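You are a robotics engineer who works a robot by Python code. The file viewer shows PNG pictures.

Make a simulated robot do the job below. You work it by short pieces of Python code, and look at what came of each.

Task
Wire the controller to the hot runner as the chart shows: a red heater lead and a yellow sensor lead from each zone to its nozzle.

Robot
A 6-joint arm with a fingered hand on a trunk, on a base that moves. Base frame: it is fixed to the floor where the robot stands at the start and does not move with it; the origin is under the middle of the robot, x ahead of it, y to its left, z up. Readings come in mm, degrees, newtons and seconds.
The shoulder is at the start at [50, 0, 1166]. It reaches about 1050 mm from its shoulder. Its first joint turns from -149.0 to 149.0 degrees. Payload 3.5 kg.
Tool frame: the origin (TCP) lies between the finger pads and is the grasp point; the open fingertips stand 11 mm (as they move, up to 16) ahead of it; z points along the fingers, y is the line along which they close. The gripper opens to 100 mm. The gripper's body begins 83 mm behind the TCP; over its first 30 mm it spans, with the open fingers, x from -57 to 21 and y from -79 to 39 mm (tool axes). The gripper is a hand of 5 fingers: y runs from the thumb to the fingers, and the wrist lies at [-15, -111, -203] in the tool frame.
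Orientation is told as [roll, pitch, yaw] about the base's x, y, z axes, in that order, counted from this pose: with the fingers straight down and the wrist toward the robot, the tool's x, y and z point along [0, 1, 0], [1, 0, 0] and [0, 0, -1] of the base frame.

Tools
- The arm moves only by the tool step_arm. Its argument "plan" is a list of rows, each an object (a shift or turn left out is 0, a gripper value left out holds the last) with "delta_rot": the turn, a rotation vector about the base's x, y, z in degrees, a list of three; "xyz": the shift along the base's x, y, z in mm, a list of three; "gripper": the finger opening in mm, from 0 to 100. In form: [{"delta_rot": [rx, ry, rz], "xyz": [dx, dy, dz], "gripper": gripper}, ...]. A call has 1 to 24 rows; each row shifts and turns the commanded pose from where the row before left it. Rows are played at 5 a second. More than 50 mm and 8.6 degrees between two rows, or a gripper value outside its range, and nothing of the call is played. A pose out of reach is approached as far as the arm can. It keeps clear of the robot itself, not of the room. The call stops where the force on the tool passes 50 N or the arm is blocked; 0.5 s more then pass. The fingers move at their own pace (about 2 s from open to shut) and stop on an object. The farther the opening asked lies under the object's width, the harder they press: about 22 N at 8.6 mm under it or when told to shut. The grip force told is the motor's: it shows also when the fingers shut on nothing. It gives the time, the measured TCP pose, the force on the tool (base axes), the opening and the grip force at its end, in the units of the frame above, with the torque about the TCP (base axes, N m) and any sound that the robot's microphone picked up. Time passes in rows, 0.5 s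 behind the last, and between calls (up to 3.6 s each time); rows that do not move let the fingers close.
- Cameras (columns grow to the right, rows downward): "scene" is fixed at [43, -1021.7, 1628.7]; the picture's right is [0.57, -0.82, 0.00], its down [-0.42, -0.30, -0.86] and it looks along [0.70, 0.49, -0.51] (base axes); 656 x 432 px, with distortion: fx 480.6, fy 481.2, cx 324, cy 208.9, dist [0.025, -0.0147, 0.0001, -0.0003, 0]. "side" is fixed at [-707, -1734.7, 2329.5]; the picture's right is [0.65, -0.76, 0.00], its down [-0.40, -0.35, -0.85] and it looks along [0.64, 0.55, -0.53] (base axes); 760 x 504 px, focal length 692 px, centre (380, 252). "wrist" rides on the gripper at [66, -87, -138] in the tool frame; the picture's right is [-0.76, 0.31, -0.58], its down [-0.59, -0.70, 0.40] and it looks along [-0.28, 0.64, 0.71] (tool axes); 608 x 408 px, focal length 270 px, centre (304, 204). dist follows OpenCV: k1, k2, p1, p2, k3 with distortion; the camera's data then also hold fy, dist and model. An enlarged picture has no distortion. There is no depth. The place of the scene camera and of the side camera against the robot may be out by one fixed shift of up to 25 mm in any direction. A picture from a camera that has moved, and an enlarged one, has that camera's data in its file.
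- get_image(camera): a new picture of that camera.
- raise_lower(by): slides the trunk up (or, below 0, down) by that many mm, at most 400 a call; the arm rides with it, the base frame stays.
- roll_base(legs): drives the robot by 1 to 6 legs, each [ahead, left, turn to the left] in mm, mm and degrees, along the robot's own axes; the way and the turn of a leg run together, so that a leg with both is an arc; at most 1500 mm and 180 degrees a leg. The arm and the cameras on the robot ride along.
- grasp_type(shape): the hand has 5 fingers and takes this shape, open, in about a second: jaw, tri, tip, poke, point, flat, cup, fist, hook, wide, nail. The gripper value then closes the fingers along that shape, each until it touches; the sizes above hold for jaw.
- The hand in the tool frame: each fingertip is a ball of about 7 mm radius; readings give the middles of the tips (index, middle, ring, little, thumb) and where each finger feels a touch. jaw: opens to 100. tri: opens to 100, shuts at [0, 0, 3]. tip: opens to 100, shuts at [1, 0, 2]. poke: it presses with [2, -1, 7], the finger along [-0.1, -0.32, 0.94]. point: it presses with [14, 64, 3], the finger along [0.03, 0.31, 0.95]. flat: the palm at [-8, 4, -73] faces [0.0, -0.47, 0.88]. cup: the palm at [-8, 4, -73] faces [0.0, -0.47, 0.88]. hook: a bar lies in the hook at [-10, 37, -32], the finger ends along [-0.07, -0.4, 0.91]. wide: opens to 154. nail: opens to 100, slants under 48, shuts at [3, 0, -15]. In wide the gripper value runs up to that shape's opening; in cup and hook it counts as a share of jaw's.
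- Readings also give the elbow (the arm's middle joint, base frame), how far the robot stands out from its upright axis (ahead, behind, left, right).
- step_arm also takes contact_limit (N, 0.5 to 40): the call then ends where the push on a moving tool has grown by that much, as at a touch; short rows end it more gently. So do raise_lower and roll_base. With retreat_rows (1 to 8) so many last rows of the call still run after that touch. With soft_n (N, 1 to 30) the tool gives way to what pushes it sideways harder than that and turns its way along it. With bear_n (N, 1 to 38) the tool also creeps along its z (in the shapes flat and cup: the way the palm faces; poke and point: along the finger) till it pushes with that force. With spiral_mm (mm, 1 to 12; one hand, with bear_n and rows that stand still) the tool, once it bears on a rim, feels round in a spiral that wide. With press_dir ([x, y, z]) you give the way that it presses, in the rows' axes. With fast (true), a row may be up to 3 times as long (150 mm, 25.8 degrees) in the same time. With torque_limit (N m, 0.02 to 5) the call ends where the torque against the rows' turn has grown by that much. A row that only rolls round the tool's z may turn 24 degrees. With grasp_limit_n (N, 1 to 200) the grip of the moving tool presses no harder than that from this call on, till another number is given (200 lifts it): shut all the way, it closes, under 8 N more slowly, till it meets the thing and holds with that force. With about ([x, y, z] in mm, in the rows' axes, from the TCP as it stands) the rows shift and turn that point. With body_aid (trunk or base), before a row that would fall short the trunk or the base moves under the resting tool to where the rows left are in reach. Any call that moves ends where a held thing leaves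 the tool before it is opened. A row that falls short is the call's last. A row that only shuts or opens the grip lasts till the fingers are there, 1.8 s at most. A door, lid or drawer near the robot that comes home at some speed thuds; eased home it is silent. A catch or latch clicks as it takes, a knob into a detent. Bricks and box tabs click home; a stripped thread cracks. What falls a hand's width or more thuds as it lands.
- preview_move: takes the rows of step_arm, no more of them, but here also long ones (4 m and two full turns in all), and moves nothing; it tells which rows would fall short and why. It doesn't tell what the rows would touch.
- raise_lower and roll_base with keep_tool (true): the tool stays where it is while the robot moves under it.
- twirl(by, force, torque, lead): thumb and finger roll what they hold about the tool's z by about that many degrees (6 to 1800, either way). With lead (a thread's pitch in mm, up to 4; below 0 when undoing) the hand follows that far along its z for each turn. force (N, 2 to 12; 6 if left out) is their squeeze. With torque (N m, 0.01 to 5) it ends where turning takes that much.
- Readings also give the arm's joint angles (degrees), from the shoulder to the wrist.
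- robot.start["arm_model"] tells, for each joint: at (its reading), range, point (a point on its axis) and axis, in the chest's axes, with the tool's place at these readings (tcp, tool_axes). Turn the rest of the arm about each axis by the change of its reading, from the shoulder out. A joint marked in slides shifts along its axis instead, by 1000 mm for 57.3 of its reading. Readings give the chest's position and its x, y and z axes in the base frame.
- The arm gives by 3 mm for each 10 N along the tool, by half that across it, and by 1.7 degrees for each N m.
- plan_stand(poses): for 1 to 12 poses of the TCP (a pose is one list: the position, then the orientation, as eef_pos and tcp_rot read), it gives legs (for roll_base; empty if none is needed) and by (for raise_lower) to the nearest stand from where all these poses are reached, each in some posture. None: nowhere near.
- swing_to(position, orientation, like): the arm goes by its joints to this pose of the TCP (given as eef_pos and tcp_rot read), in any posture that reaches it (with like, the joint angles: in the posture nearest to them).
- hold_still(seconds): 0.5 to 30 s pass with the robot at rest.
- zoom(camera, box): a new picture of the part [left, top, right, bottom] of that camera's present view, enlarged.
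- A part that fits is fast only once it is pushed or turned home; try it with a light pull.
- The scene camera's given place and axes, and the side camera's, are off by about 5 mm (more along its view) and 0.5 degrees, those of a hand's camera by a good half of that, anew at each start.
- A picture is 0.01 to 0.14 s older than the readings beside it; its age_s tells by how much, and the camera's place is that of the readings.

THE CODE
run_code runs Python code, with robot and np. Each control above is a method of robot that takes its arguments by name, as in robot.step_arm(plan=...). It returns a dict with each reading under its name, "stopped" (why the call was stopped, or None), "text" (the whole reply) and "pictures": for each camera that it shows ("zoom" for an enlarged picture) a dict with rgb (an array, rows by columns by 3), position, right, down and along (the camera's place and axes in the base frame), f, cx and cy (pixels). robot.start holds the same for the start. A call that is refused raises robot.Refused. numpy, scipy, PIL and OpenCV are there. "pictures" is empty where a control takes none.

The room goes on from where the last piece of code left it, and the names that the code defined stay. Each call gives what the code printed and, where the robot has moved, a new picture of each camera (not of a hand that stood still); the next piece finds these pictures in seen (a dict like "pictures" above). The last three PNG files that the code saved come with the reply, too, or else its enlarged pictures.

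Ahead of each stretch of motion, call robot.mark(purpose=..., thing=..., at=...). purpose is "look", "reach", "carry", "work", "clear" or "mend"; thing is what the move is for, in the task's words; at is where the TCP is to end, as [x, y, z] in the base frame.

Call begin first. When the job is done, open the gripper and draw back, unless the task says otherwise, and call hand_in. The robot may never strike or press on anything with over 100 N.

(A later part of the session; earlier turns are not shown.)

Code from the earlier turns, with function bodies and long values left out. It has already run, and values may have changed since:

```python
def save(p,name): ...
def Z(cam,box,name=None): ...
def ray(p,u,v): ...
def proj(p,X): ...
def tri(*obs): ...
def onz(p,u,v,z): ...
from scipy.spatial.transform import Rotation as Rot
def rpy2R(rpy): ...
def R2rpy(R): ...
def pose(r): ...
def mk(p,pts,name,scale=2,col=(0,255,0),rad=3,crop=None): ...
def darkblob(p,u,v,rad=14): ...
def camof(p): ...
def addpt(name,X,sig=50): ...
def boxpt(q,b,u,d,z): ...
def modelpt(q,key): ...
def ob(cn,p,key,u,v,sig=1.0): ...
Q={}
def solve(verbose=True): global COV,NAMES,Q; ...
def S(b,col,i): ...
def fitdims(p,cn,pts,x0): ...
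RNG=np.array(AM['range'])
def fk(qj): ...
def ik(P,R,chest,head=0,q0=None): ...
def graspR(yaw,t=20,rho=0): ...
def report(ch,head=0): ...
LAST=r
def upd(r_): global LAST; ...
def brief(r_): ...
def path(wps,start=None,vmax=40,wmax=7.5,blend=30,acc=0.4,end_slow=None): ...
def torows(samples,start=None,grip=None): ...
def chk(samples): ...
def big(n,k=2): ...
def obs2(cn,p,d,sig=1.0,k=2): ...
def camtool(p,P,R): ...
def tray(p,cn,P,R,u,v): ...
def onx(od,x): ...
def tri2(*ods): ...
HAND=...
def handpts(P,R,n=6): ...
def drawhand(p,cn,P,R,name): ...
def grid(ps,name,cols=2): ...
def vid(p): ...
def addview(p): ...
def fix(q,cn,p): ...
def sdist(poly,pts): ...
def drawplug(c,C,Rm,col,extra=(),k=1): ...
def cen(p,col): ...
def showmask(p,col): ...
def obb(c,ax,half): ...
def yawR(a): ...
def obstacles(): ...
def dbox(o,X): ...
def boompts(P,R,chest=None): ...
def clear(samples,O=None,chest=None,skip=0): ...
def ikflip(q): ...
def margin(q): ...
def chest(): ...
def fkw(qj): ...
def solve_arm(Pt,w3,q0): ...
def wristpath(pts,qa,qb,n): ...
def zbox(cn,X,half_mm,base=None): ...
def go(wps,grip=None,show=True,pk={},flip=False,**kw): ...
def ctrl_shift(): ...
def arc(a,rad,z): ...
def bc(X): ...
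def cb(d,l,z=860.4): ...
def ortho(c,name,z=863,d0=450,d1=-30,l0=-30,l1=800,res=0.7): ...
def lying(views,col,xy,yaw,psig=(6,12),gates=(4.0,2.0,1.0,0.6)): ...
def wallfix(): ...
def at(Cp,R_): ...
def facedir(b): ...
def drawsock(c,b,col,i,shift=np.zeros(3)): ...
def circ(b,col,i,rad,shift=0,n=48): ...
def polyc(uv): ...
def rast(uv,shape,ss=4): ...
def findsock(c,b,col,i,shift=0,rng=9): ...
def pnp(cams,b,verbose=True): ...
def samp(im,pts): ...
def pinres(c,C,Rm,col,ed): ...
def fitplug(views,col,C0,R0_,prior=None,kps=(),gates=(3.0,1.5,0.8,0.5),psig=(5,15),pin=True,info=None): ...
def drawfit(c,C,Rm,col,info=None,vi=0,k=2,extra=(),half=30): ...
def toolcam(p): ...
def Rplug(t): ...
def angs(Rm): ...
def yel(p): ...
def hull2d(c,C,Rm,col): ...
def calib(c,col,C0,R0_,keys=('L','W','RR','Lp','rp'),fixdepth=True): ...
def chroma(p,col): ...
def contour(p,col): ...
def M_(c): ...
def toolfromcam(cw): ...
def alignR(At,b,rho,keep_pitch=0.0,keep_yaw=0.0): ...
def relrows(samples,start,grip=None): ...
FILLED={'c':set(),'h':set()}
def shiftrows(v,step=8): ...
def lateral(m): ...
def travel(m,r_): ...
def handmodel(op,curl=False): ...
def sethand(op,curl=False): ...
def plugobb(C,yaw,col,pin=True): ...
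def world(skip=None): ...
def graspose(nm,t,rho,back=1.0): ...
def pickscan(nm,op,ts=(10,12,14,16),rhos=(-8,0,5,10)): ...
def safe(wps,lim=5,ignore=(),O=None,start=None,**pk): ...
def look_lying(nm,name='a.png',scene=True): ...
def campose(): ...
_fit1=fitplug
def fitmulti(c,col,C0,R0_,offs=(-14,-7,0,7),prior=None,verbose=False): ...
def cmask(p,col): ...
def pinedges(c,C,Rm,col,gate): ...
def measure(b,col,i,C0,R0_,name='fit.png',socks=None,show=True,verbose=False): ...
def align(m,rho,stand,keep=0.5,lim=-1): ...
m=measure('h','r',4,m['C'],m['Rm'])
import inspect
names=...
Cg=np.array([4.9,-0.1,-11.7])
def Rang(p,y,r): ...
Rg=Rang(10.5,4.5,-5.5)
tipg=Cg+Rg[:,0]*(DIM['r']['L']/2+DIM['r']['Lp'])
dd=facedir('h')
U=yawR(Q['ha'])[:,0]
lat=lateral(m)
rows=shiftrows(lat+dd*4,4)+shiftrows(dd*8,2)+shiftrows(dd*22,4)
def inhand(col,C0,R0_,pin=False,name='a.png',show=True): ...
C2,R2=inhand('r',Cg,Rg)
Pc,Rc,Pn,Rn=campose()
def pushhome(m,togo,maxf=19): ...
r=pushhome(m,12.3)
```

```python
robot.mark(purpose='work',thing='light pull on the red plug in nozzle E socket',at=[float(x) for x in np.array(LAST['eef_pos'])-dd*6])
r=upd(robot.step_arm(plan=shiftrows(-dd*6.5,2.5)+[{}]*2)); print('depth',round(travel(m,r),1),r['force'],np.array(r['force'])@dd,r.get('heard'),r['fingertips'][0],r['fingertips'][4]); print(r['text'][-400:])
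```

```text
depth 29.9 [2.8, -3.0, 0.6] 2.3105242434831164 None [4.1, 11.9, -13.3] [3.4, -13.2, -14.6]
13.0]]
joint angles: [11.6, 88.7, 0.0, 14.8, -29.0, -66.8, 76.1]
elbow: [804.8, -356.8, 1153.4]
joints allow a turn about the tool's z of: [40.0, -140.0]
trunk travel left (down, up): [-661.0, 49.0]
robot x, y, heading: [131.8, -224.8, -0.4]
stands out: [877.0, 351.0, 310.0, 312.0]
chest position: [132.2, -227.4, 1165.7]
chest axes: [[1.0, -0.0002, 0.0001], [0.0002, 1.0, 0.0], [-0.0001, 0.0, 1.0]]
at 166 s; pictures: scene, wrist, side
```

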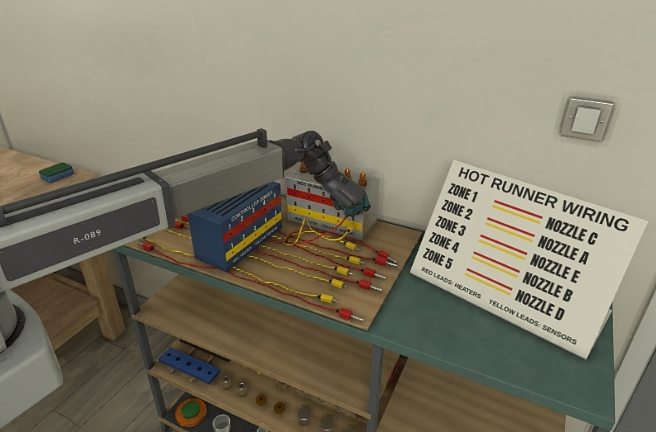

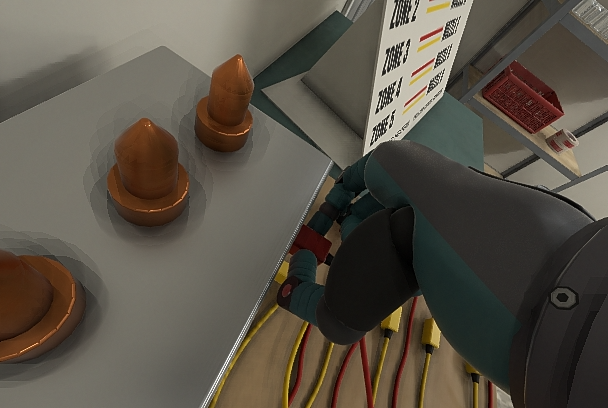

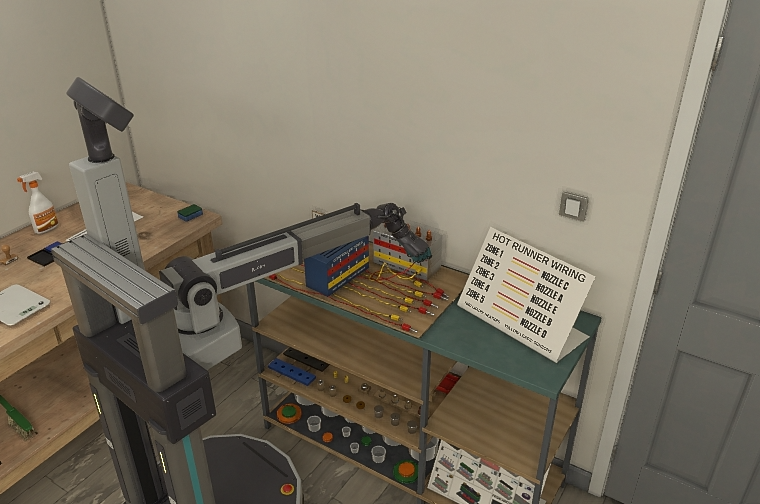

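```python
FILLED['h'].add(('r',4))
P0,R0=pose(LAST); print(RNG)
Rc0=rpy2R([0,0,Q['ca']+90]); Pg=boxpt(Q,'c',0,Q['Dc']/2,Q['H']-23); print(Pg,Rc0)
Pp=cb(354,245,Pg[2]); Rp=rpy2R([0,0,8.76]); print(Pp)
for p,R_ in ((Pg+[0,0,60],Rc0),(Pg,Rc0),(Pg+[0,0,30],Rc0),(Pp+[0,0,30],Rp),(Pp,Rp)): print(ik(p,R_,*chest()).round(1))
sethand(26)
wps=[(P0-dd*22+[0,0,22],R0),(P0-dd*75+[0,30,105],Rot.from_euler('z',25,degrees=True).as_matrix()@R0),(np.array([850,-330,1075.]),rpy2R([4,0,10])),(Pg+[0,0,62],Rc0)]
sm=path(wps); print(len(sm),chk(sm)); print(clear(sm[1:],world()))
print(np.array([ik(p,R_,*chest()) for p,R_ in sm])[::3].round(0))
print(HAND)
```

```text
[[-147.  147.]
 [  38.  138.]
 [   0.    0.]
 [   0.   19.]
 [-164.  164.]
 [-115.  115.]
 [-172.  172.]]
[ 804.  -222.4  981.2] [[-0.3  1.  -0.1]
 [ 0.9  0.3  0.2]
 [ 0.2 -0.1 -1. ]]
[ 996.  -111.1  981.2]
[  7.8  98.    0.    4.   22.9 -70.5 -21.6]
[  7.8  91.8   0.    3.7  24.  -64.7 -24.3]
[  7.8  94.9   0.    3.8  23.4 -67.6 -22.9]
[-14.8  93.6   0.   15.6 -33.2 -80.1  89.4]
[-14.8  91.3   0.   15.5 -33.4 -78.2  90.6]
30 [(0, 3, np.float64(20.5)), (1, 3, np.float64(19.9)), (2, 3, np.float64(19.3))]
{'h': (-29.1, 0, 1), 'nozzles': (19.0, 0, 2), 'hr4': (-4.2, 0, 0), 'hr4b': (-3.3, 0, 3)}
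[[  11.   90.    0.   20.  -22. -102.  144.]
 [  10.   90.    0.   19.  -28.  -94.  126.]
 [  10.   90.    0.   16.  -31.  -84.  106.]
 [  11.   90.    0.   14.  -30.  -73.   85.]
 [  13.   94.    0.   11.  -22.  -65.   60.]
 [  11.   99.    0.    8.  -18.  -69.   53.]
 [   4.  101.    0.    6.  -19.  -75.   61.]
 [   6.  101.    0.    4.   -8.  -68.   38.]
 [   7.  100.    0.    4.    6.  -65.   12.]
 [   8.   99.    0.    4.   19.  -68.  -12.]]
[((2.5, -20.0, -14.5), (1, -47.0, -26), 6.5), ((-1, -47.0, -26), (-1, -42.0, -50), 9.5), ((-1, -42.0, -50), (0, -35, -95), 15), ((3.3, 20.0, -14.3), (5, 42.0, -44), 6.5), ((5, 42.0, -44), (6, 24, -80), 9), ((-8.5, -12, -32), (-11, 25, -37), 8), ((-11, 25, -37), (-11, 27, -82), 9.5), ((-24, -17, -41), (-29, 24, -38), 8), ((-29, 24, -38), (-28, 25, -82), 9.5), ((-33, -16, -49), (-46, 18, -41.5), 8), ((-46, 18, -41.5), (-46, 18, -80), 9.5), ((6, 22, -85), (3, -55, -135), 15), ((-20, 22, -88), (-15, -55, -135), 16), ((-43, 15, -85), (-35, -55, -135), 15), ((-15, -68, -146), (-15, -80, -162), 38), ((-15, -111, -203), (-15, -111, -204), 55), ((69, -92, -148), (69, -93, -149), 16)]
at 166 s; pictures: none, as the robot has not moved
```

```python
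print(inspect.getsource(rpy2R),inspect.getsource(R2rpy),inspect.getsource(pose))
R0=np.array([[0,1,0],[1,0,0],[0,0,-1.]]).T
# globals that helpers rely on
import builtins,types
used=set()
for n in names:
    def walk(co):
        used.update(co.co_names)
        for k in co.co_consts:
            if isinstance(k,types.CodeType): walk(k)
    if hasattr(globals()[n],'__code__'): walk(globals()[n].__code__)
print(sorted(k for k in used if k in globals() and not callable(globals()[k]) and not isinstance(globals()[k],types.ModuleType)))
print([n for n in names if not hasattr(globals()[n],'__code__')])
print(pose(LAST), ik(*pose(LAST),*chest()).round(1), LAST['joint angles'])
```

```text
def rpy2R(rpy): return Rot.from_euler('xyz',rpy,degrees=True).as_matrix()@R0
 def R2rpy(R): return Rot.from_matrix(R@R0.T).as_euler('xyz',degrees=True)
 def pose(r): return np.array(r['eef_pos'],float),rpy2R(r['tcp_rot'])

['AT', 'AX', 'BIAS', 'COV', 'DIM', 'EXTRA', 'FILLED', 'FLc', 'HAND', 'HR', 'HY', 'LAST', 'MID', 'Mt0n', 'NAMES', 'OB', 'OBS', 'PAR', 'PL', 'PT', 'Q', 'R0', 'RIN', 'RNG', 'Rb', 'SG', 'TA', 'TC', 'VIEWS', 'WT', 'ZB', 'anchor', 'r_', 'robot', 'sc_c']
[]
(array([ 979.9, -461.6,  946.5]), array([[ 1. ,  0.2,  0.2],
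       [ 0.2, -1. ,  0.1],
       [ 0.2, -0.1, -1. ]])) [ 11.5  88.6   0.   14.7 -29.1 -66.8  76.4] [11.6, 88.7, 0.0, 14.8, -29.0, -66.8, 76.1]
at 166 s; pictures: none, as the robot has not moved
```

```python
Pa,Ra=pose(LAST)
Rc0=rpy2R([0,0,Q['ca']+90]); Pg=boxpt(Q,'c',0,Q['Dc']/2,Q['H']-23); print(Pg,Rc0)
Pp=cb(354,245,Pg[2]); Rp=rpy2R([0,0,8.76]); print(Pp)
for p,R_ in ((Pg+[0,0,60],Rc0),(Pg,Rc0),(Pg+[0,0,30],Rc0),(Pp+[0,0,30],Rp),(Pp,Rp)): print(ik(p,R_,*chest()).round(1))
sethand(26)
wps=[(Pa-dd*16+[0,0,22],Ra),(Pa-dd*70+[0,30,105],Rot.from_euler('z',25,degrees=True).as_matrix()@Ra),(np.array([850,-330,1075.]),rpy2R([4,0,10])),(Pg+[0,0,62],Rc0)]
sm=path(wps); print(len(sm),chk(sm)); print(clear(sm[1:],world()))
print(np.array([ik(p,R_,*chest()) for p,R_ in sm])[::3].round(0))
```

```text
[ 804.  -222.4  981.2] [[-1.  -0.1  0. ]
 [-0.1  1.   0. ]
 [ 0.   0.  -1. ]]
[ 996.  -111.1  981.2]
[   9.2   96.9    0.    10.    37.1 -102.7  -95.5]
[  9.2  91.6   0.    9.8  36.5 -98.5 -98.7]
[   9.2   94.2    0.     9.8   36.8 -100.6  -97.1]
[ -7.   93.9   0.   13.3   1.2 -56.9  -2.2]
[ -7.   91.5   0.   13.2   1.3 -54.5  -2.2]
26 []
{'h': (24.2, 0, 3), 'hr4': (21.4, 0, 3), 'hr4b': (24.9, 0, 3)}
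[[  12.   90.    0.   14.  -29.  -67.   76.]
 [  14.   95.    0.   11.  -19.  -65.   53.]
 [  15.   98.    0.    8.   -6.  -62.   27.]
 [  15.   99.    0.    7.    6.  -62.    3.]
 [  15.  100.    0.    7.   17.  -67.  -20.]
 [  15.  100.    0.    7.   27.  -74.  -42.]
 [  14.   99.    0.    8.   34.  -83.  -61.]
 [  13.   98.    0.    9.   37.  -92.  -78.]
 [  10.   97.    0.   10.   37. -102.  -93.]]
at 166 s; pictures: none, as the robot has not moved
```

```python
robot.mark(purpose='clear',thing='red plug in nozzle E socket',at=[float(x) for x in wps[1][0]])
r=upd(robot.step_arm(plan=[{'gripper':26}])); print(r['grip_width'],r['force'])
robot.mark(purpose='reach',thing='controller (stands on the leads)',at=[float(x) for x in wps[-1][0]])
r=go(wps)
r=upd(robot.grasp_type(shape='wide')); brief(r)
```

```text
26.4 [0.3, -0.9, -1.2]
stopped: None | t: 172.7 | eef_pos: [822.6, -268.5, 1056.8] | tcp_rot: [1.4, -0.8, 58.2] | force: [-0.6, -0.4, 0.1] | moment: [0.0, -0.04, -0.01] | grip_width: 26.3 | grasp_force: 0.1 | fingertips: [[1.6, 20.8, -14.0], [-9.0, -11.9, -33.5], [-24.6, -16.6, -41.0], [-32.7, -16.3, -49.2], [2.6, -20.4, -14.9]] | joint angles: [14.1, 98.4, 0.0, 8.2, 36.1, -87.1, -70.0] | out of reach, approached as far as the arm can: row 1 (row 1: the arm would meet the robot's body; short by 8.0 mm and 6.0 degrees) | joints allow a turn about the tool's z of: [170.0, 0.0]
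stopped: None | t: 173.6 | eef_pos: [822.7, -268.5, 1056.9] | tcp_rot: [1.4, -0.8, 58.2] | force: [0.6, 0.0, 0.3] | moment: [-0.01, 0.0, 0.0] | grip_width: 143.0 | grasp_force: 0.0 | fingertips: [[5.7, 79.1, -18.0], [-10.5, 79.4, -13.8], [-29.5, 74.8, -12.9], [-47.9, 66.3, -32.1], [-0.8, -83.9, -11.4]] | joint angles: [14.1, 98.5, 0.0, 8.2, 36.1, -87.1, -70.0]
at 174 s; pictures: scene, wrist, side
```

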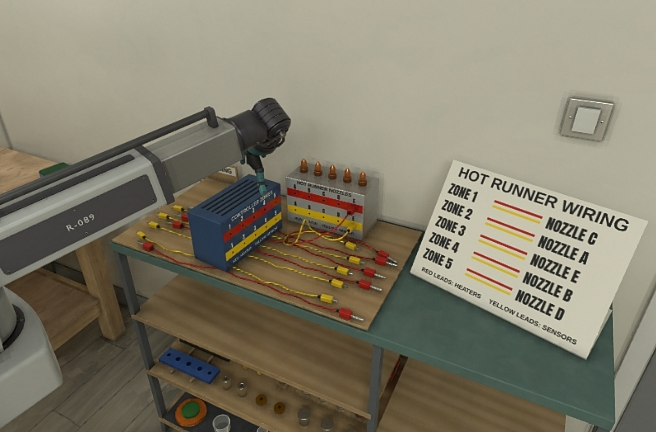

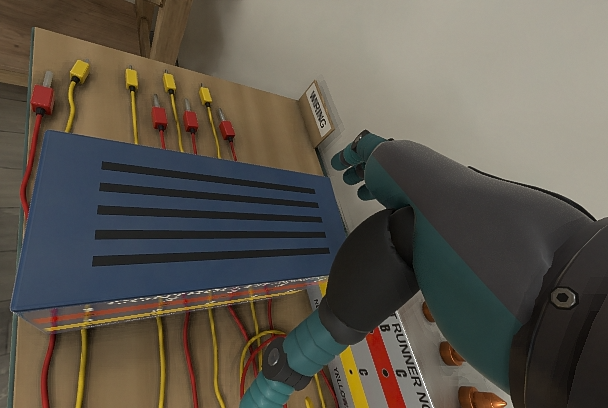

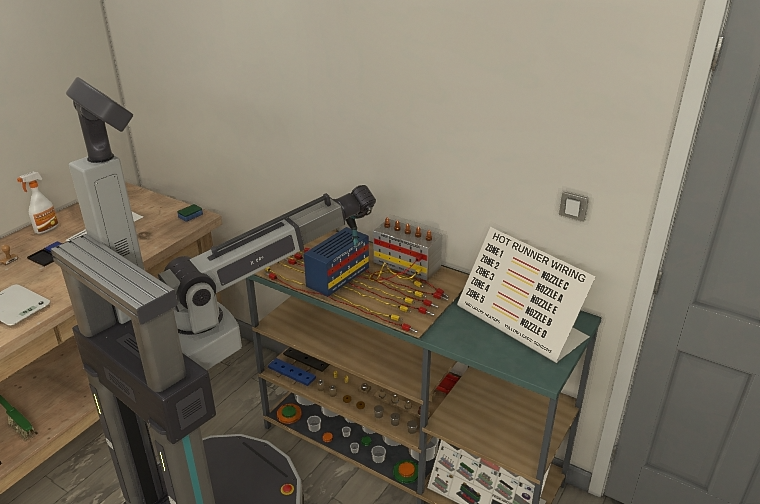

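```python
def pv(wps,start=None):
    rows=torows(wps,start=start); r_=robot.preview_move(plan=rows); return r_['text']
Uc=yawR(Q['ca'])[:,0]; Dc_=yawR(Q['ca'])[:,1]
for lean in (0,8,14,20,26):
    R_=Rot.from_rotvec(-Dc_*np.radians(lean)).as_matrix()@Rc0
    print(lean,R_[:,2].round(2),ik(Pg,R_,*chest()).round(0),pv([(Pg+[0,0,45],R_),(Pg,R_)])[:600]); print()
```

```text
0 [ 0.  0. -1.] [  9.  92.   0.  10.  36. -99. -99.] would fall short: row 1, 2 (row 1: the arm would meet the robot's body; short by 58.0 mm and 35.0 degrees; another posture of the arm reaches the last pose; with body_aid the robot looks for a place from which the rows are in reach)
fingertips at the last pose, as now bent (base frame): [[795.0, -142.0, 1000.0], [812.0, -141.0, 996.0], [829.0, -141.0, 998.0], [848.0, -148.0, 1019.0], [809.0, -307.0, 994.0]]

8 [ 0.1  0.  -1. ] [  10.   92.    0.    8.   38.  -93. -104.] would fall short: row 1, 2 (row 1: the arm would meet the robot's body; short by 58.0 mm and 36.0 degrees; another posture of the arm reaches the last pose; with body_aid the robot looks for a place from which the rows are in reach)
fingertips at the last pose, as now bent (base frame): [[792.0, -142.0, 999.0], [809.0, -141.0, 997.0], [826.0, -141.0, 1002.0], [842.0, -148.0, 1025.0], [807.0, -307.0, 994.0]]

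14 [ 0.2  0.  -1. ] [  10.   91.    0.    7.   39.  -88. -108.] would fall short: row 1, 2 (row 1: the arm would meet the robot's body; short by 58.0 mm and 37.0 degrees; another posture of the arm reaches the last pose; with body_aid the robot looks for a place from which the rows are in reach)
fingertips at the last pose, as now bent (base frame): [[790.0, -142.0, 998.0], [808.0, -141.0, 998.0], [824.0, -141.0, 1004.0], [837.0, -149.0, 1029.0], [806.0, -307.0, 994.0]]

20 [ 0.3  0.  -0.9] [  11.   91.    0.    6.   41.  -84. -112.] would fall short: row 1 (row 1: the arm would meet the robot's body; short by 57.0 mm and 39.0 degrees; another posture of the arm reaches the last pose; with body_aid the robot looks for a place from which the rows are in reach)
fingertips at the last pose, as now bent (base frame): [[789.0, -142.0, 997.0], [806.0, -141.0, 999.0], [821.0, -141.0, 1006.0], [832.0, -149.0, 1033.0], [805.0, -307.0, 993.0]]

26 [ 0.4  0.  -0.9] [  11.   90.    0.    5.   43.  -79. -117.] every row is in reach
fingertips at the last pose, as now bent (base frame): [[787.0, -142.0, 995.0], [804.0, -141.0, 999.0], [818.0, -142.0, 1008.0], [827.0, -149.0, 1036.0], [803.0, -308.0, 993.0]]
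at 174 s; pictures: scene, wrist, side
```

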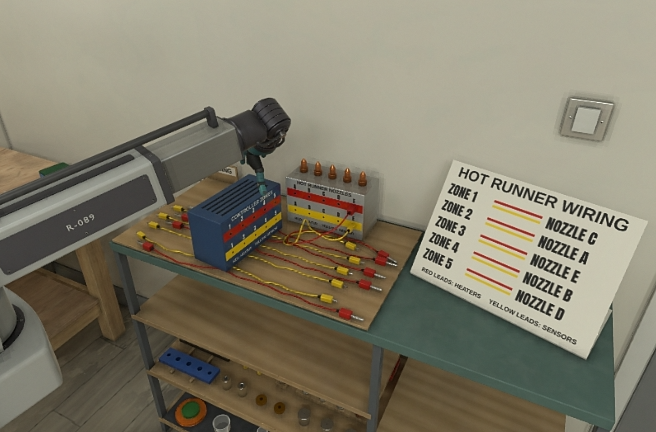

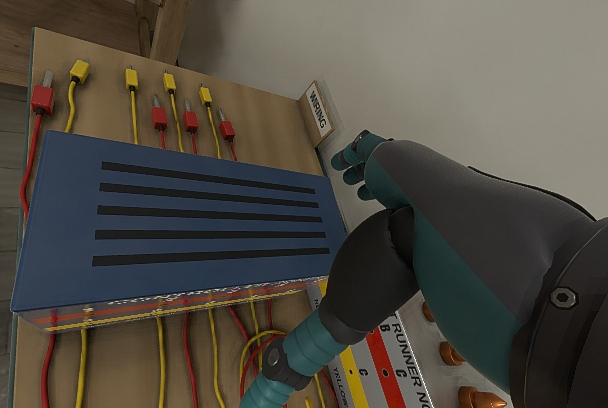

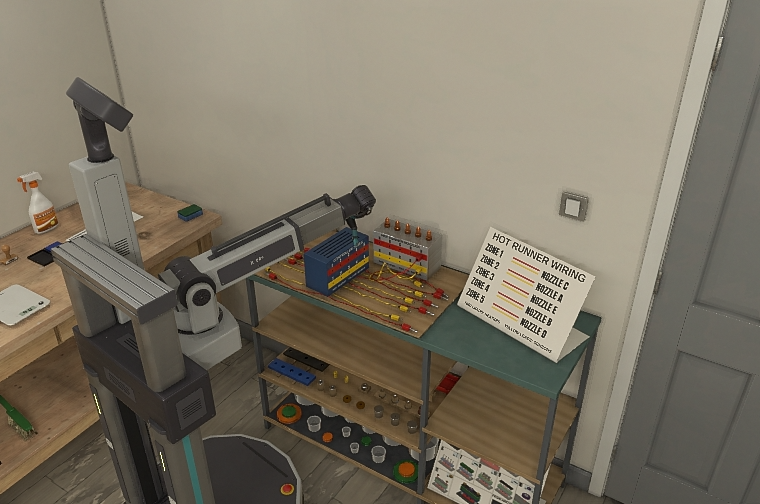

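```python
qn=np.array(LAST['joint angles'])
def okq(q):
    p,R_=fkw(q); t=pv([(p,R_)]); return t.startswith('every row')
SELF={}
for j7 in (-40,-50,-60,-70,-80,-90,-100,-110,-120,-135,-150):
    lo,hi=70,114
    q=qn.copy(); q[1]=100; q[6]=j7; q[5]=-hi
    if okq(q): SELF[j7]=115; continue
    while hi-lo>1.5:
        q[5]=-(lo+hi)/2
        if okq(q): lo=(lo+hi)/2
        else: hi=(lo+hi)/2
    SELF[j7]=lo
print(SELF)
```

```text
{-40: 101.625, -50: 96.125, -60: 92.0, -70: 86.5, -80: 85.125, -90: 83.75, -100: 83.75, -110: 82.375, -120: 81.0, -135: 78.25, -150: 76.875}
at 174 s; pictures: scene, wrist, side
```

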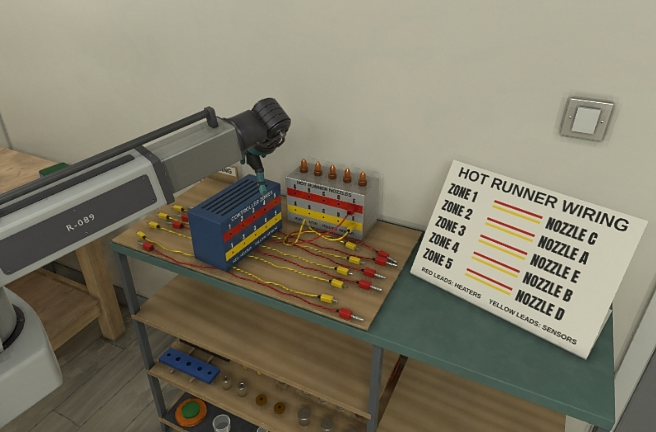

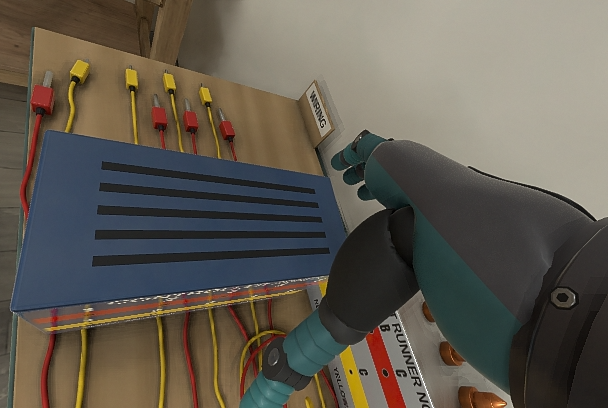

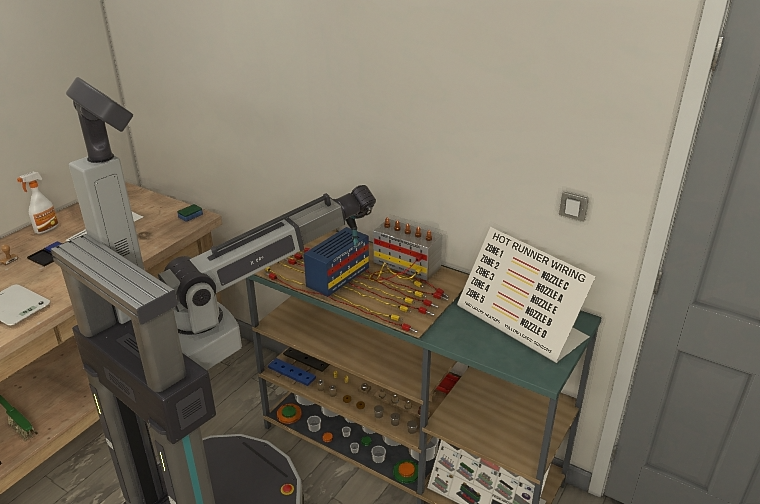

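```python
for j7 in (-170,-30,-15,0,30,60,90,110,130,150,160,170):
    lo,hi=60,114
    q=qn.copy(); q[1]=105; q[4]=0; q[6]=j7; q[5]=-hi
    if okq(q): SELF[j7]=115; continue
    while hi-lo>1.5:
        q[5]=-(lo+hi)/2
        if okq(q): lo=(lo+hi)/2
        else: hi=(lo+hi)/2
    SELF[j7]=lo
SELF=dict(sorted(SELF.items())); print(SELF)
def selfm(q): return np.interp(q[6],list(SELF),list(SELF.values()))+q[5]
def chk(samples,ch=None):
    c_,hd=chest(); c_=c_ if ch is None else np.array(ch,float)
    qs=np.array([ik(p,R_,c_,hd) for p,R_ in samples]); bad=[(i,j,qs[i,j].round(1)) for i in range(len(qs)) for j in range(7) if not RNG[j][0]-0.01<=qs[i,j]<=RNG[j][1]+0.01]
    return bad+[(i,'self',round(selfm(q),1)) for i,q in enumerate(qs) if selfm(q)<0.5]
for lean in (0,6,12):
  for ch in ((132,-227,1214),(132,-350,1214),(180,-450,1214),(210,-520,1214),(240,-600,1214)):
    R_=Rot.from_rotvec(-Dc_*np.radians(lean)).as_matrix()@Rc0; Rq=yawR(8.76-92.87)@R_
    q=ik(Pg+[0,0,40],R_,np.array(ch,float)); q2=ik(Pp,Rq,np.array(ch,float)); print(lean,ch,q.round(0),round(selfm(q),1),'| place slider',q2[3].round(1))
```

```text
{-170: 60, -150: 76.875, -135: 78.25, -120: 81.0, -110: 82.375, -100: 83.75, -90: 83.75, -80: 85.125, -70: 86.5, -60: 92.0, -50: 96.125, -40: 101.625, -30: 115, -15: 115, 0: 115, 30: 115, 60: 115, 90: 115, 110: 98.8125, 130: 60, 150: 60, 160: 60, 170: 60}
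0 (132, -227, 1214) [  9.  91.   0.  10.  36. -98. -99.] -14.2 | place slider 13.3
0 (132, -350, 1214) [ -2.  91.   0.   9.  37. -91. -90.] -7.7 | place slider 14.7
0 (180, -450, 1214) [-11.  91.   0.   7.  37. -86. -83.] -0.9 | place slider 14.2
0 (210, -520, 1214) [-19.  91.   0.   7.  36. -81. -77.] 4.1 | place slider 14.5
0 (240, -600, 1214) [-27.  91.   0.   7.  34. -77. -70.] 9.8 | place slider 15.7
6 (132, -227, 1214) [  10.   91.    0.    9.   37.  -94. -103.] -10.2 | place slider 13.2
6 (132, -350, 1214) [ -2.  91.   0.   8.  37. -87. -94.] -3.0 | place slider 14.9
6 (180, -450, 1214) [-12.  91.   0.   6.  36. -81. -86.] 3.5 | place slider 14.5
6 (210, -520, 1214) [-19.  91.   0.   5.  35. -76. -80.] 8.7 | place slider 15.0
6 (240, -600, 1214) [-28.  91.   0.   6.  33. -72. -72.] 14.4 | place slider 16.3
12 (132, -227, 1214) [  10.   91.    0.    7.   39.  -89. -107.] -6.3 | place slider 13.3
12 (132, -350, 1214) [ -2.  91.   0.   7.  38. -82. -98.] 1.9 | place slider 15.1
12 (180, -450, 1214) [-12.  91.   0.   5.  36. -76. -89.] 8.1 | place slider 14.9
12 (210, -520, 1214) [-20.  91.   0.   4.  34. -71. -83.] 13.5 | place slider 15.5
12 (240, -600, 1214) [-28.  91.   0.   5.  31. -67. -75.] 19.3 | place slider 16.9
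at 174 s; pictures: scene, wrist, side
```

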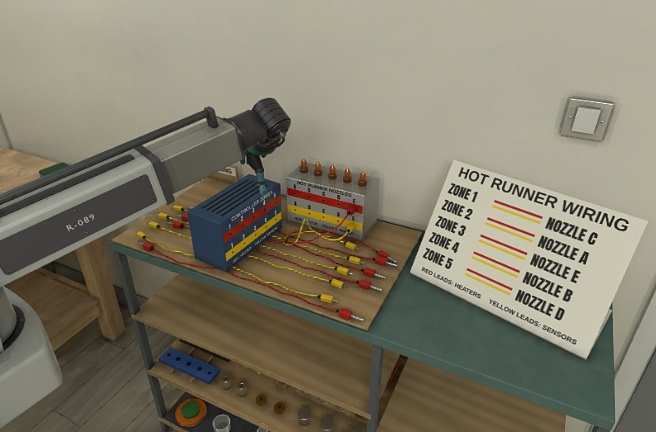

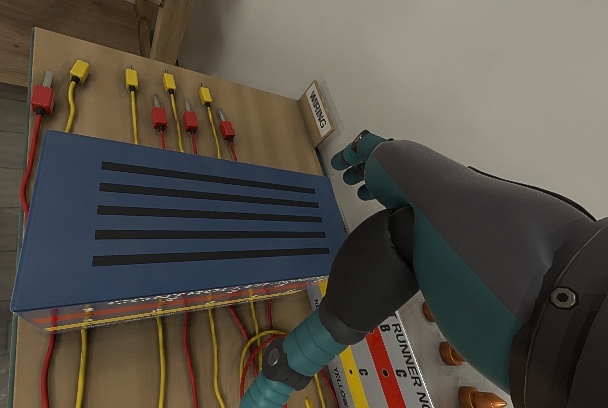

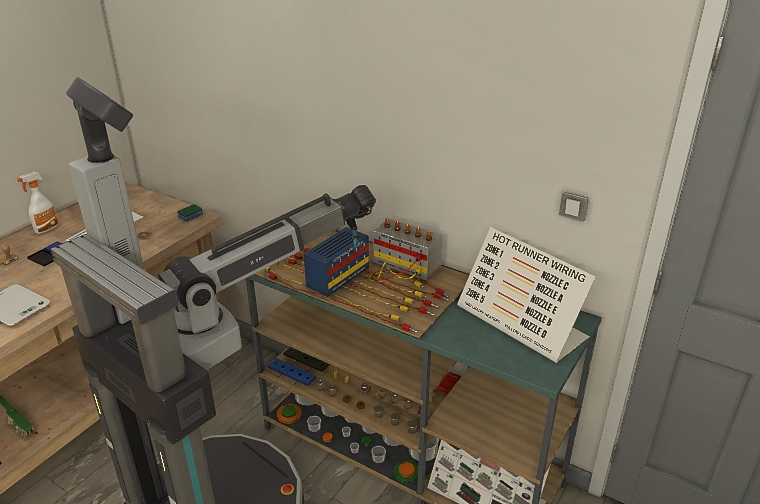

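```python
def okq2(q):
    q1=q.copy(); q1[6]=0; q1[5]=-70; q2=q.copy(); q2[6]=q[6]*0.55; q2[5]=-70; q3=q.copy(); q3[5]=-70
    t=pv([fkw(q1),fkw(q2),fkw(q3),fkw(q)]); return t.startswith('every row'),t
for j7 in (100,110,120,130,140,150,160,168):
    lo,hi=60,114
    q=qn.copy(); q[1]=105; q[4]=0; q[6]=j7; q[5]=-hi
    ok,t=okq2(q)
    if ok: SELF[j7]=115; continue
    while hi-lo>1.5:
        q[5]=-(lo+hi)/2
        if okq2(q)[0]: lo=(lo+hi)/2
        else: hi=(lo+hi)/2
    SELF[j7]=lo; print(j7,lo,t[:170].replace('\n',' '))
SELF.pop(170); SELF[-170]=75; SELF=dict(sorted(SELF.items())); print(SELF)
```

```text
{-170: 75, -150: 76.875, -135: 78.25, -120: 81.0, -110: 82.375, -100: 83.75, -90: 83.75, -80: 85.125, -70: 86.5, -60: 92.0, -50: 96.125, -40: 101.625, -30: 115, -15: 115, 0: 115, 30: 115, 60: 115, 90: 115, 100: 115, 110: 115, 120: 115, 130: 115, 140: 115, 150: 115, 160: 115, 168: 115}
at 174 s; pictures: scene, wrist, side
```

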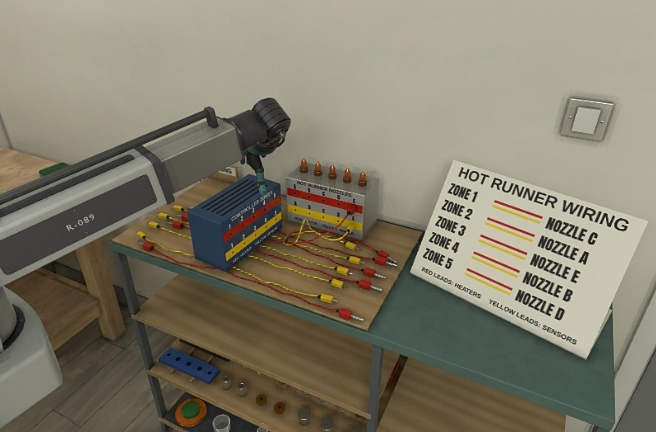

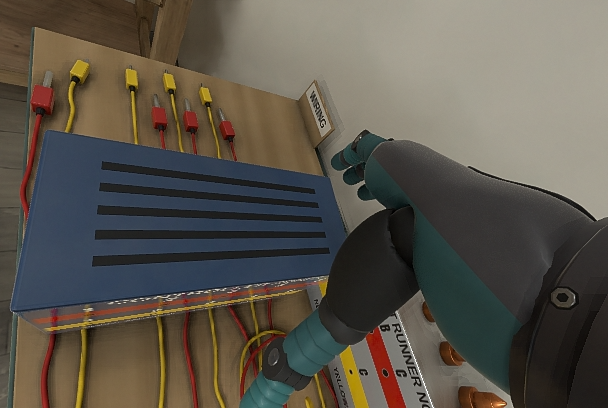

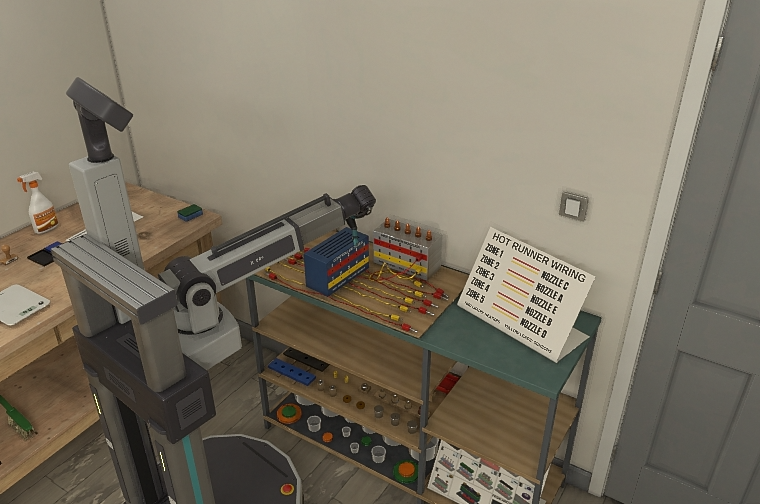

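```python
robot.mark(purpose='reach',thing='controller (stands on the leads)',at=[float(x) for x in Pg+[0,0,40]])
r=upd(robot.raise_lower(by=47,keep_tool=True)); print(r['stopped'],r['eef_pos'],r['tcp_rot'],r['chest position'])
r=upd(robot.roll_base(legs=[[80,-295,0]],keep_tool=True)); print(r['stopped'],r['eef_pos'],r['tcp_rot'],r['chest position'],r['robot x, y, heading'],r['joint angles'])
wps=[(Pg+[-8,0,40],Rc0)]
sm=path(wps); print(chk(sm),len(sm)); print(pv(sm)[:200])
```

```text
None [822.9, -269.0, 1056.5] [1.3, -0.7, 58.1] [130.2, -225.1, 1214.4]
None [821.0, -268.5, 1055.6] [1.3, -0.7, 58.1] [210.9, -518.3, 1213.4] [213.8, -517.5, -0.2] [-15.6, 94.6, 0.0, 3.4, 27.5, -68.0, -46.4]
[] 7
every row is in reach
fingertips at the last pose, as now bent (base frame): [[787.0, -140.0, 1042.0], [804.0, -138.0, 1038.0], [821.0, -137.0, 1041.0], [841.0, -144.0, 1065.0], [802.0, -308.0, 1036.0
at 182 s; pictures: scene, wrist, side
```

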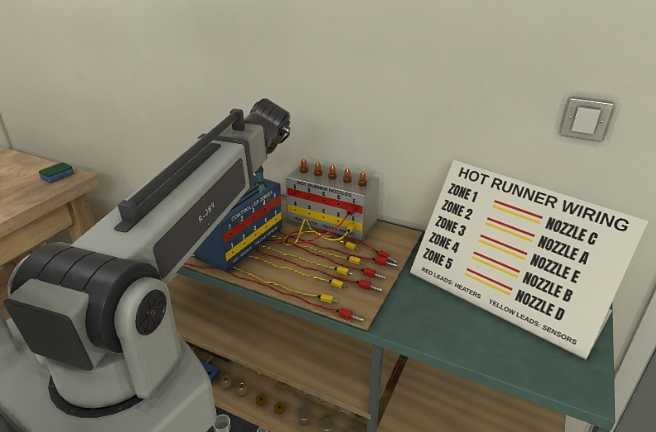

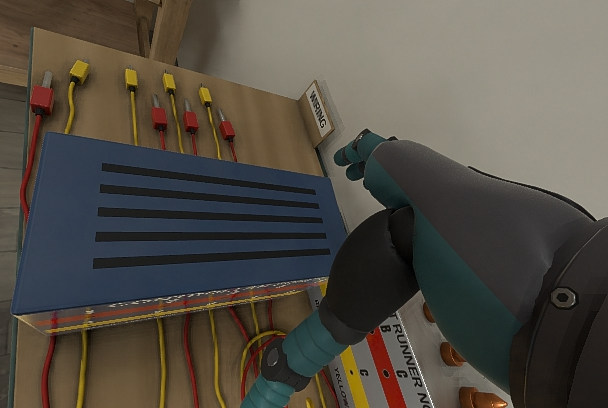

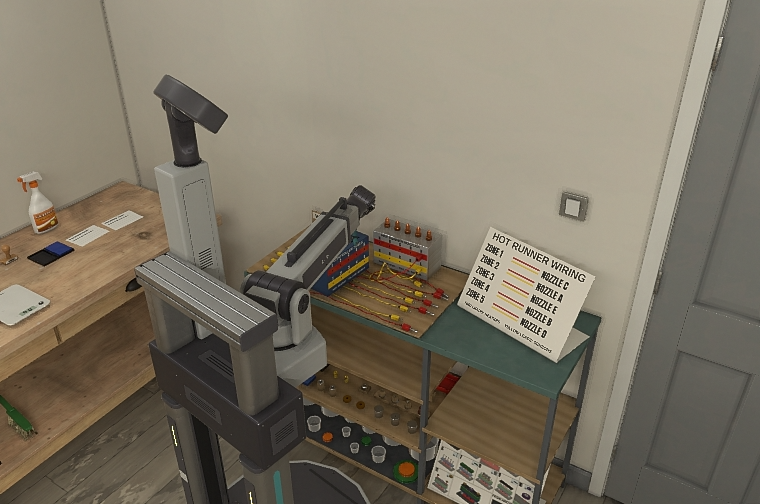

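```python
Pg=boxpt(Q,'c',-5.5,Q['Dc']/2,Q['H']-26)
robot.mark(purpose='reach',thing='controller (stands on the leads)',at=[float(x) for x in Pg])
r=go([(Pg+[0,0,40],Rc0),(Pg+[0,0,18],Rc0)],pk=dict(blend=15),show=False)
r=go([(Pg,Rc0)],pk=dict(vmax=10),contact_limit=5)
```

```text
stopped: None | t: 185.3 | eef_pos: [797.9, -224.5, 979.2] | tcp_rot: [-0.1, 0.1, 92.7] | force: [0.7, -0.3, 3.5] | moment: [-0.14, -0.03, 0.01] | grip_width: 153.6 | grasp_force: 0.0 | fingertips: [[6.4, 83.0, -20.2], [-11.0, 84.5, -15.2], [-27.8, 84.0, -19.0], [-47.1, 75.8, -43.2], [0.0, -85.6, -13.6]] | touch: [None, None, None, None, [-0.6, -54.0, -27.9]] | joint angles: [-18.4, 86.9, 0.0, 6.3, 36.1, -78.3, -79.3] | joints allow a turn about the tool's z of: [190.0, -70.0]
at 185 s; pictures: scene, wrist, side
```

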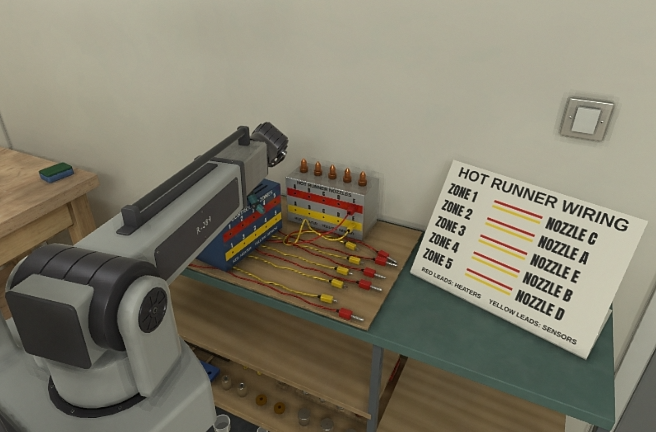

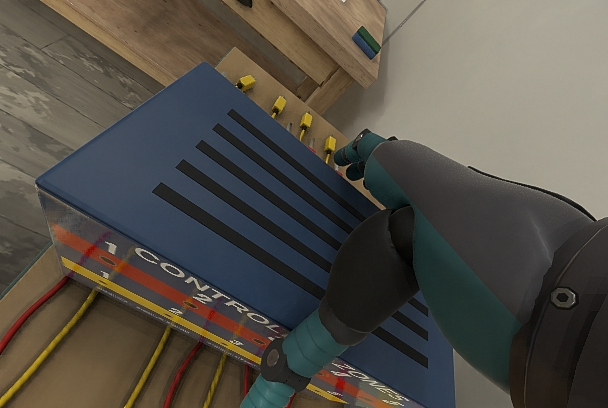

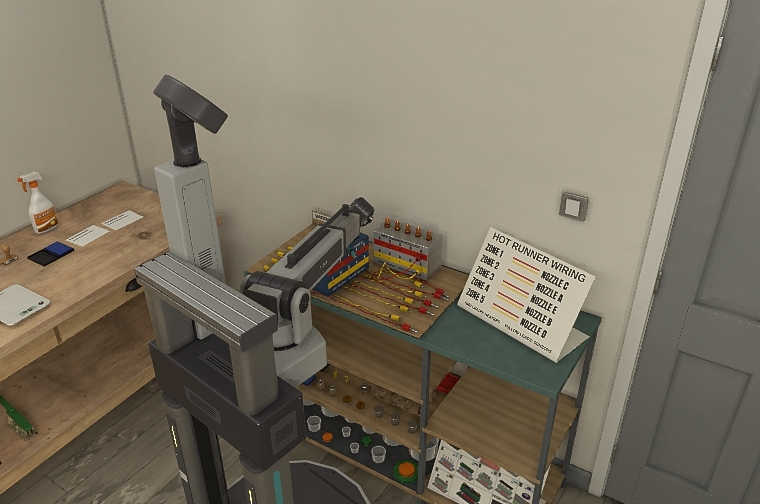

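```python
X=boxpt(Q,'c',0,30,Q['H']+10)
a=zbox('scene',X,95); b=zbox('side',X,110); c=Z('wrist',[200,200,500,401])
grid([np.asarray(a['rgb']),np.asarray(b['rgb'])],'a.png'); save(c,'b.png')
```

```text
at 185 s; pictures: a.png, b.png
```

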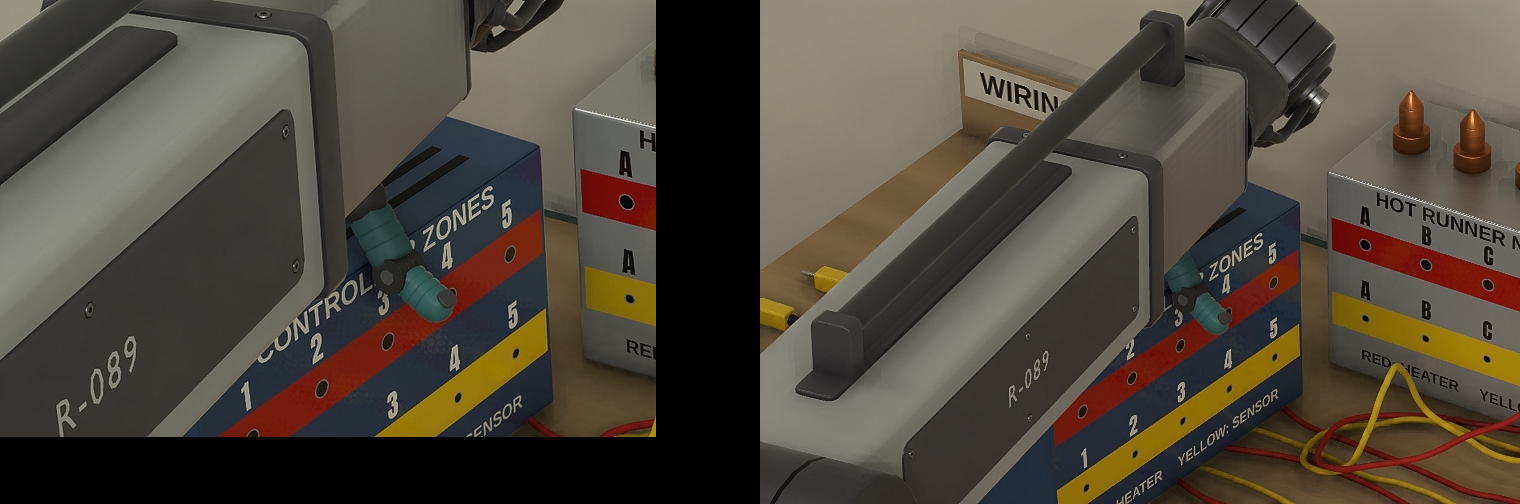

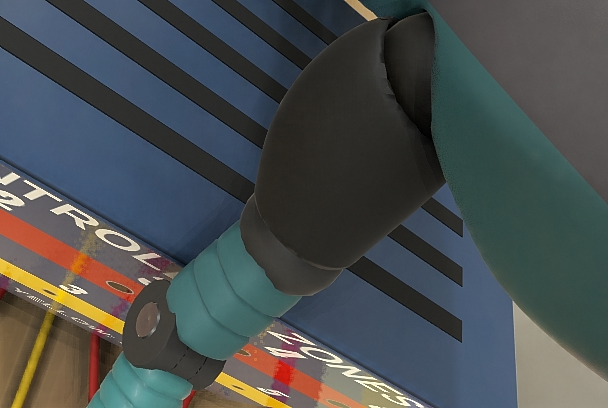

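```python
Pg2=Pg-Dc_*12+[0,0,2]
robot.mark(purpose='reach',thing='controller (stands on the leads)',at=[float(x) for x in Pg2])
r=go([(Pg2,Rc0)],pk=dict(vmax=12),show=False); print(r['eef_pos'],r['force'],r.get('touch'))
r=upd(robot.step_arm(plan=[{'gripper':85},{},{},{}],grasp_limit_n=200)); brief(r)
```

```text
[800.0, -234.2, 978.5] [0.9, -0.1, 0.8] None
stopped: None | t: 187.7 | eef_pos: [798.4, -231.0, 981.0] | tcp_rot: [0.1, -0.3, 93.2] | force: [-0.3, 4.4, 5.2] | mean force: [0.02, 3.38, 3.72] | moment: [0.06, -0.04, -0.01] | grip_width: 133.3 | grasp_force: 5.4 | fingertips: [[5.7, 75.2, -13.1], [-11.4, 71.9, -5.7], [-29.1, 77.2, -12.5], [-44.3, 66.2, -29.4], [0.0, -73.3, -4.8]] | touch: [[7.5, 63.0, -25.9], [-11.0, 63.9, -26.2], [-29.2, 62.9, -25.3], [-44.4, 62.2, -25.9], [-1.0, -47.3, -27.5]] | joint angles: [-17.4, 87.0, 0.0, 6.2, 37.0, -79.2, -80.6] | joints allow a turn about the tool's z of: [190.0, -70.0]
at 188 s; pictures: scene, wrist, side
```

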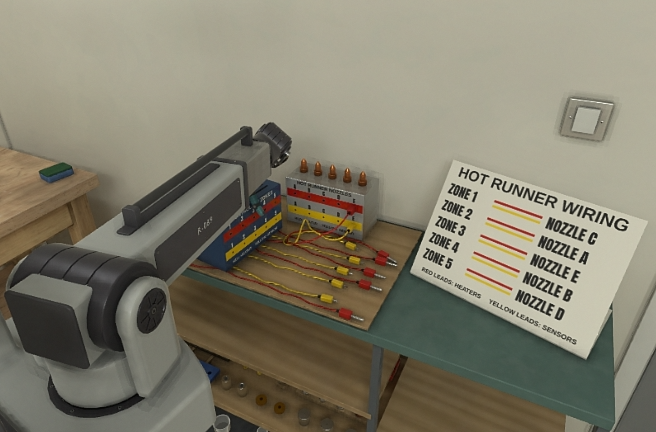

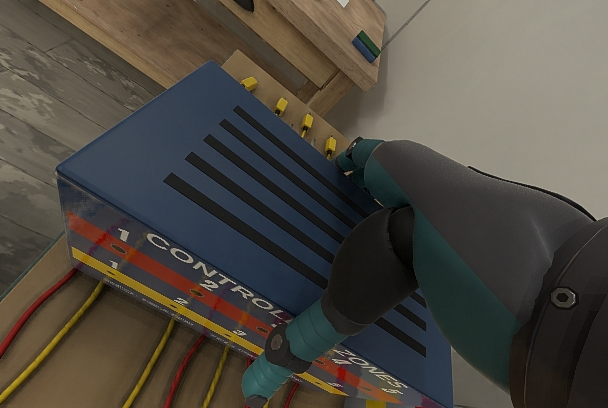

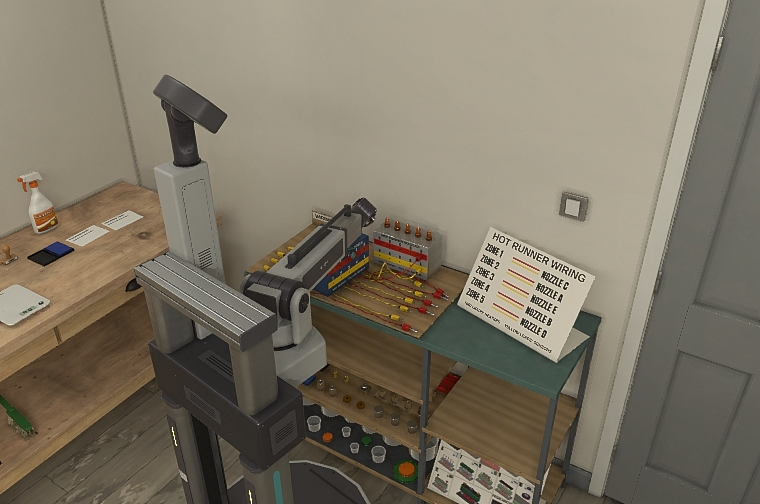

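```python
r=upd(robot.hold_still(seconds=0.5)); brief(r); print(r['text'][:600])
```

```text
stopped: None | t: 188.6 | eef_pos: [798.4, -231.2, 981.0] | tcp_rot: [0.0, -0.3, 93.3] | force: [-0.6, 4.4, 5.8] | mean force: [-0.79, 4.92, 5.09] | moment: [0.05, -0.02, -0.04] | grip_width: 133.3 | grasp_force: 4.7 | fingertips: [[5.7, 75.2, -13.1], [-11.4, 71.9, -5.7], [-26.7, 77.0, -12.0], [-43.8, 65.7, -31.3], [1.0, -74.6, -6.1]] | touch: [[6.5, 62.5, -26.3], [-12.0, 62.7, -25.8], [-28.4, 62.5, -26.4], [-43.8, 63.3, -26.7], [-2.3, -46.8, -27.4]] | joint angles: [-17.4, 87.0, 0.0, 6.2, 36.9, -79.3, -80.5]
t: 188.6
eef_pos: [798.4, -231.2, 981.0]
tcp_rot: [0.0, -0.3, 93.3]
force: [-0.6, 4.4, 5.8]
mean force: [-0.79, 4.92, 5.09]
moment: [0.05, -0.02, -0.04]
grip_width: 133.3
grasp_force: 4.7
shape: wide
fingertips: [[5.7, 75.2, -13.1], [-11.4, 71.9, -5.7], [-26.7, 77.0, -12.0], [-43.8, 65.7, -31.3], [1.0, -74.6, -6.1]]
touch: [[6.5, 62.5, -26.3], [-12.0, 62.7, -25.8], [-28.4, 62.5, -26.4], [-43.8, 63.3, -26.7], [-2.3, -46.8, -27.4]]
joint angles: [-17.4, 87.0, 0.0, 6.2, 36.9, -79.3, -80.5]
elbow: [728.7, -373.2, 1189.1]
trunk travel left (down, up): [-709.0, 1.0]
robot x, y, heading: [213.7, -517
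at 189 s; pictures: scene, wrist, side
```

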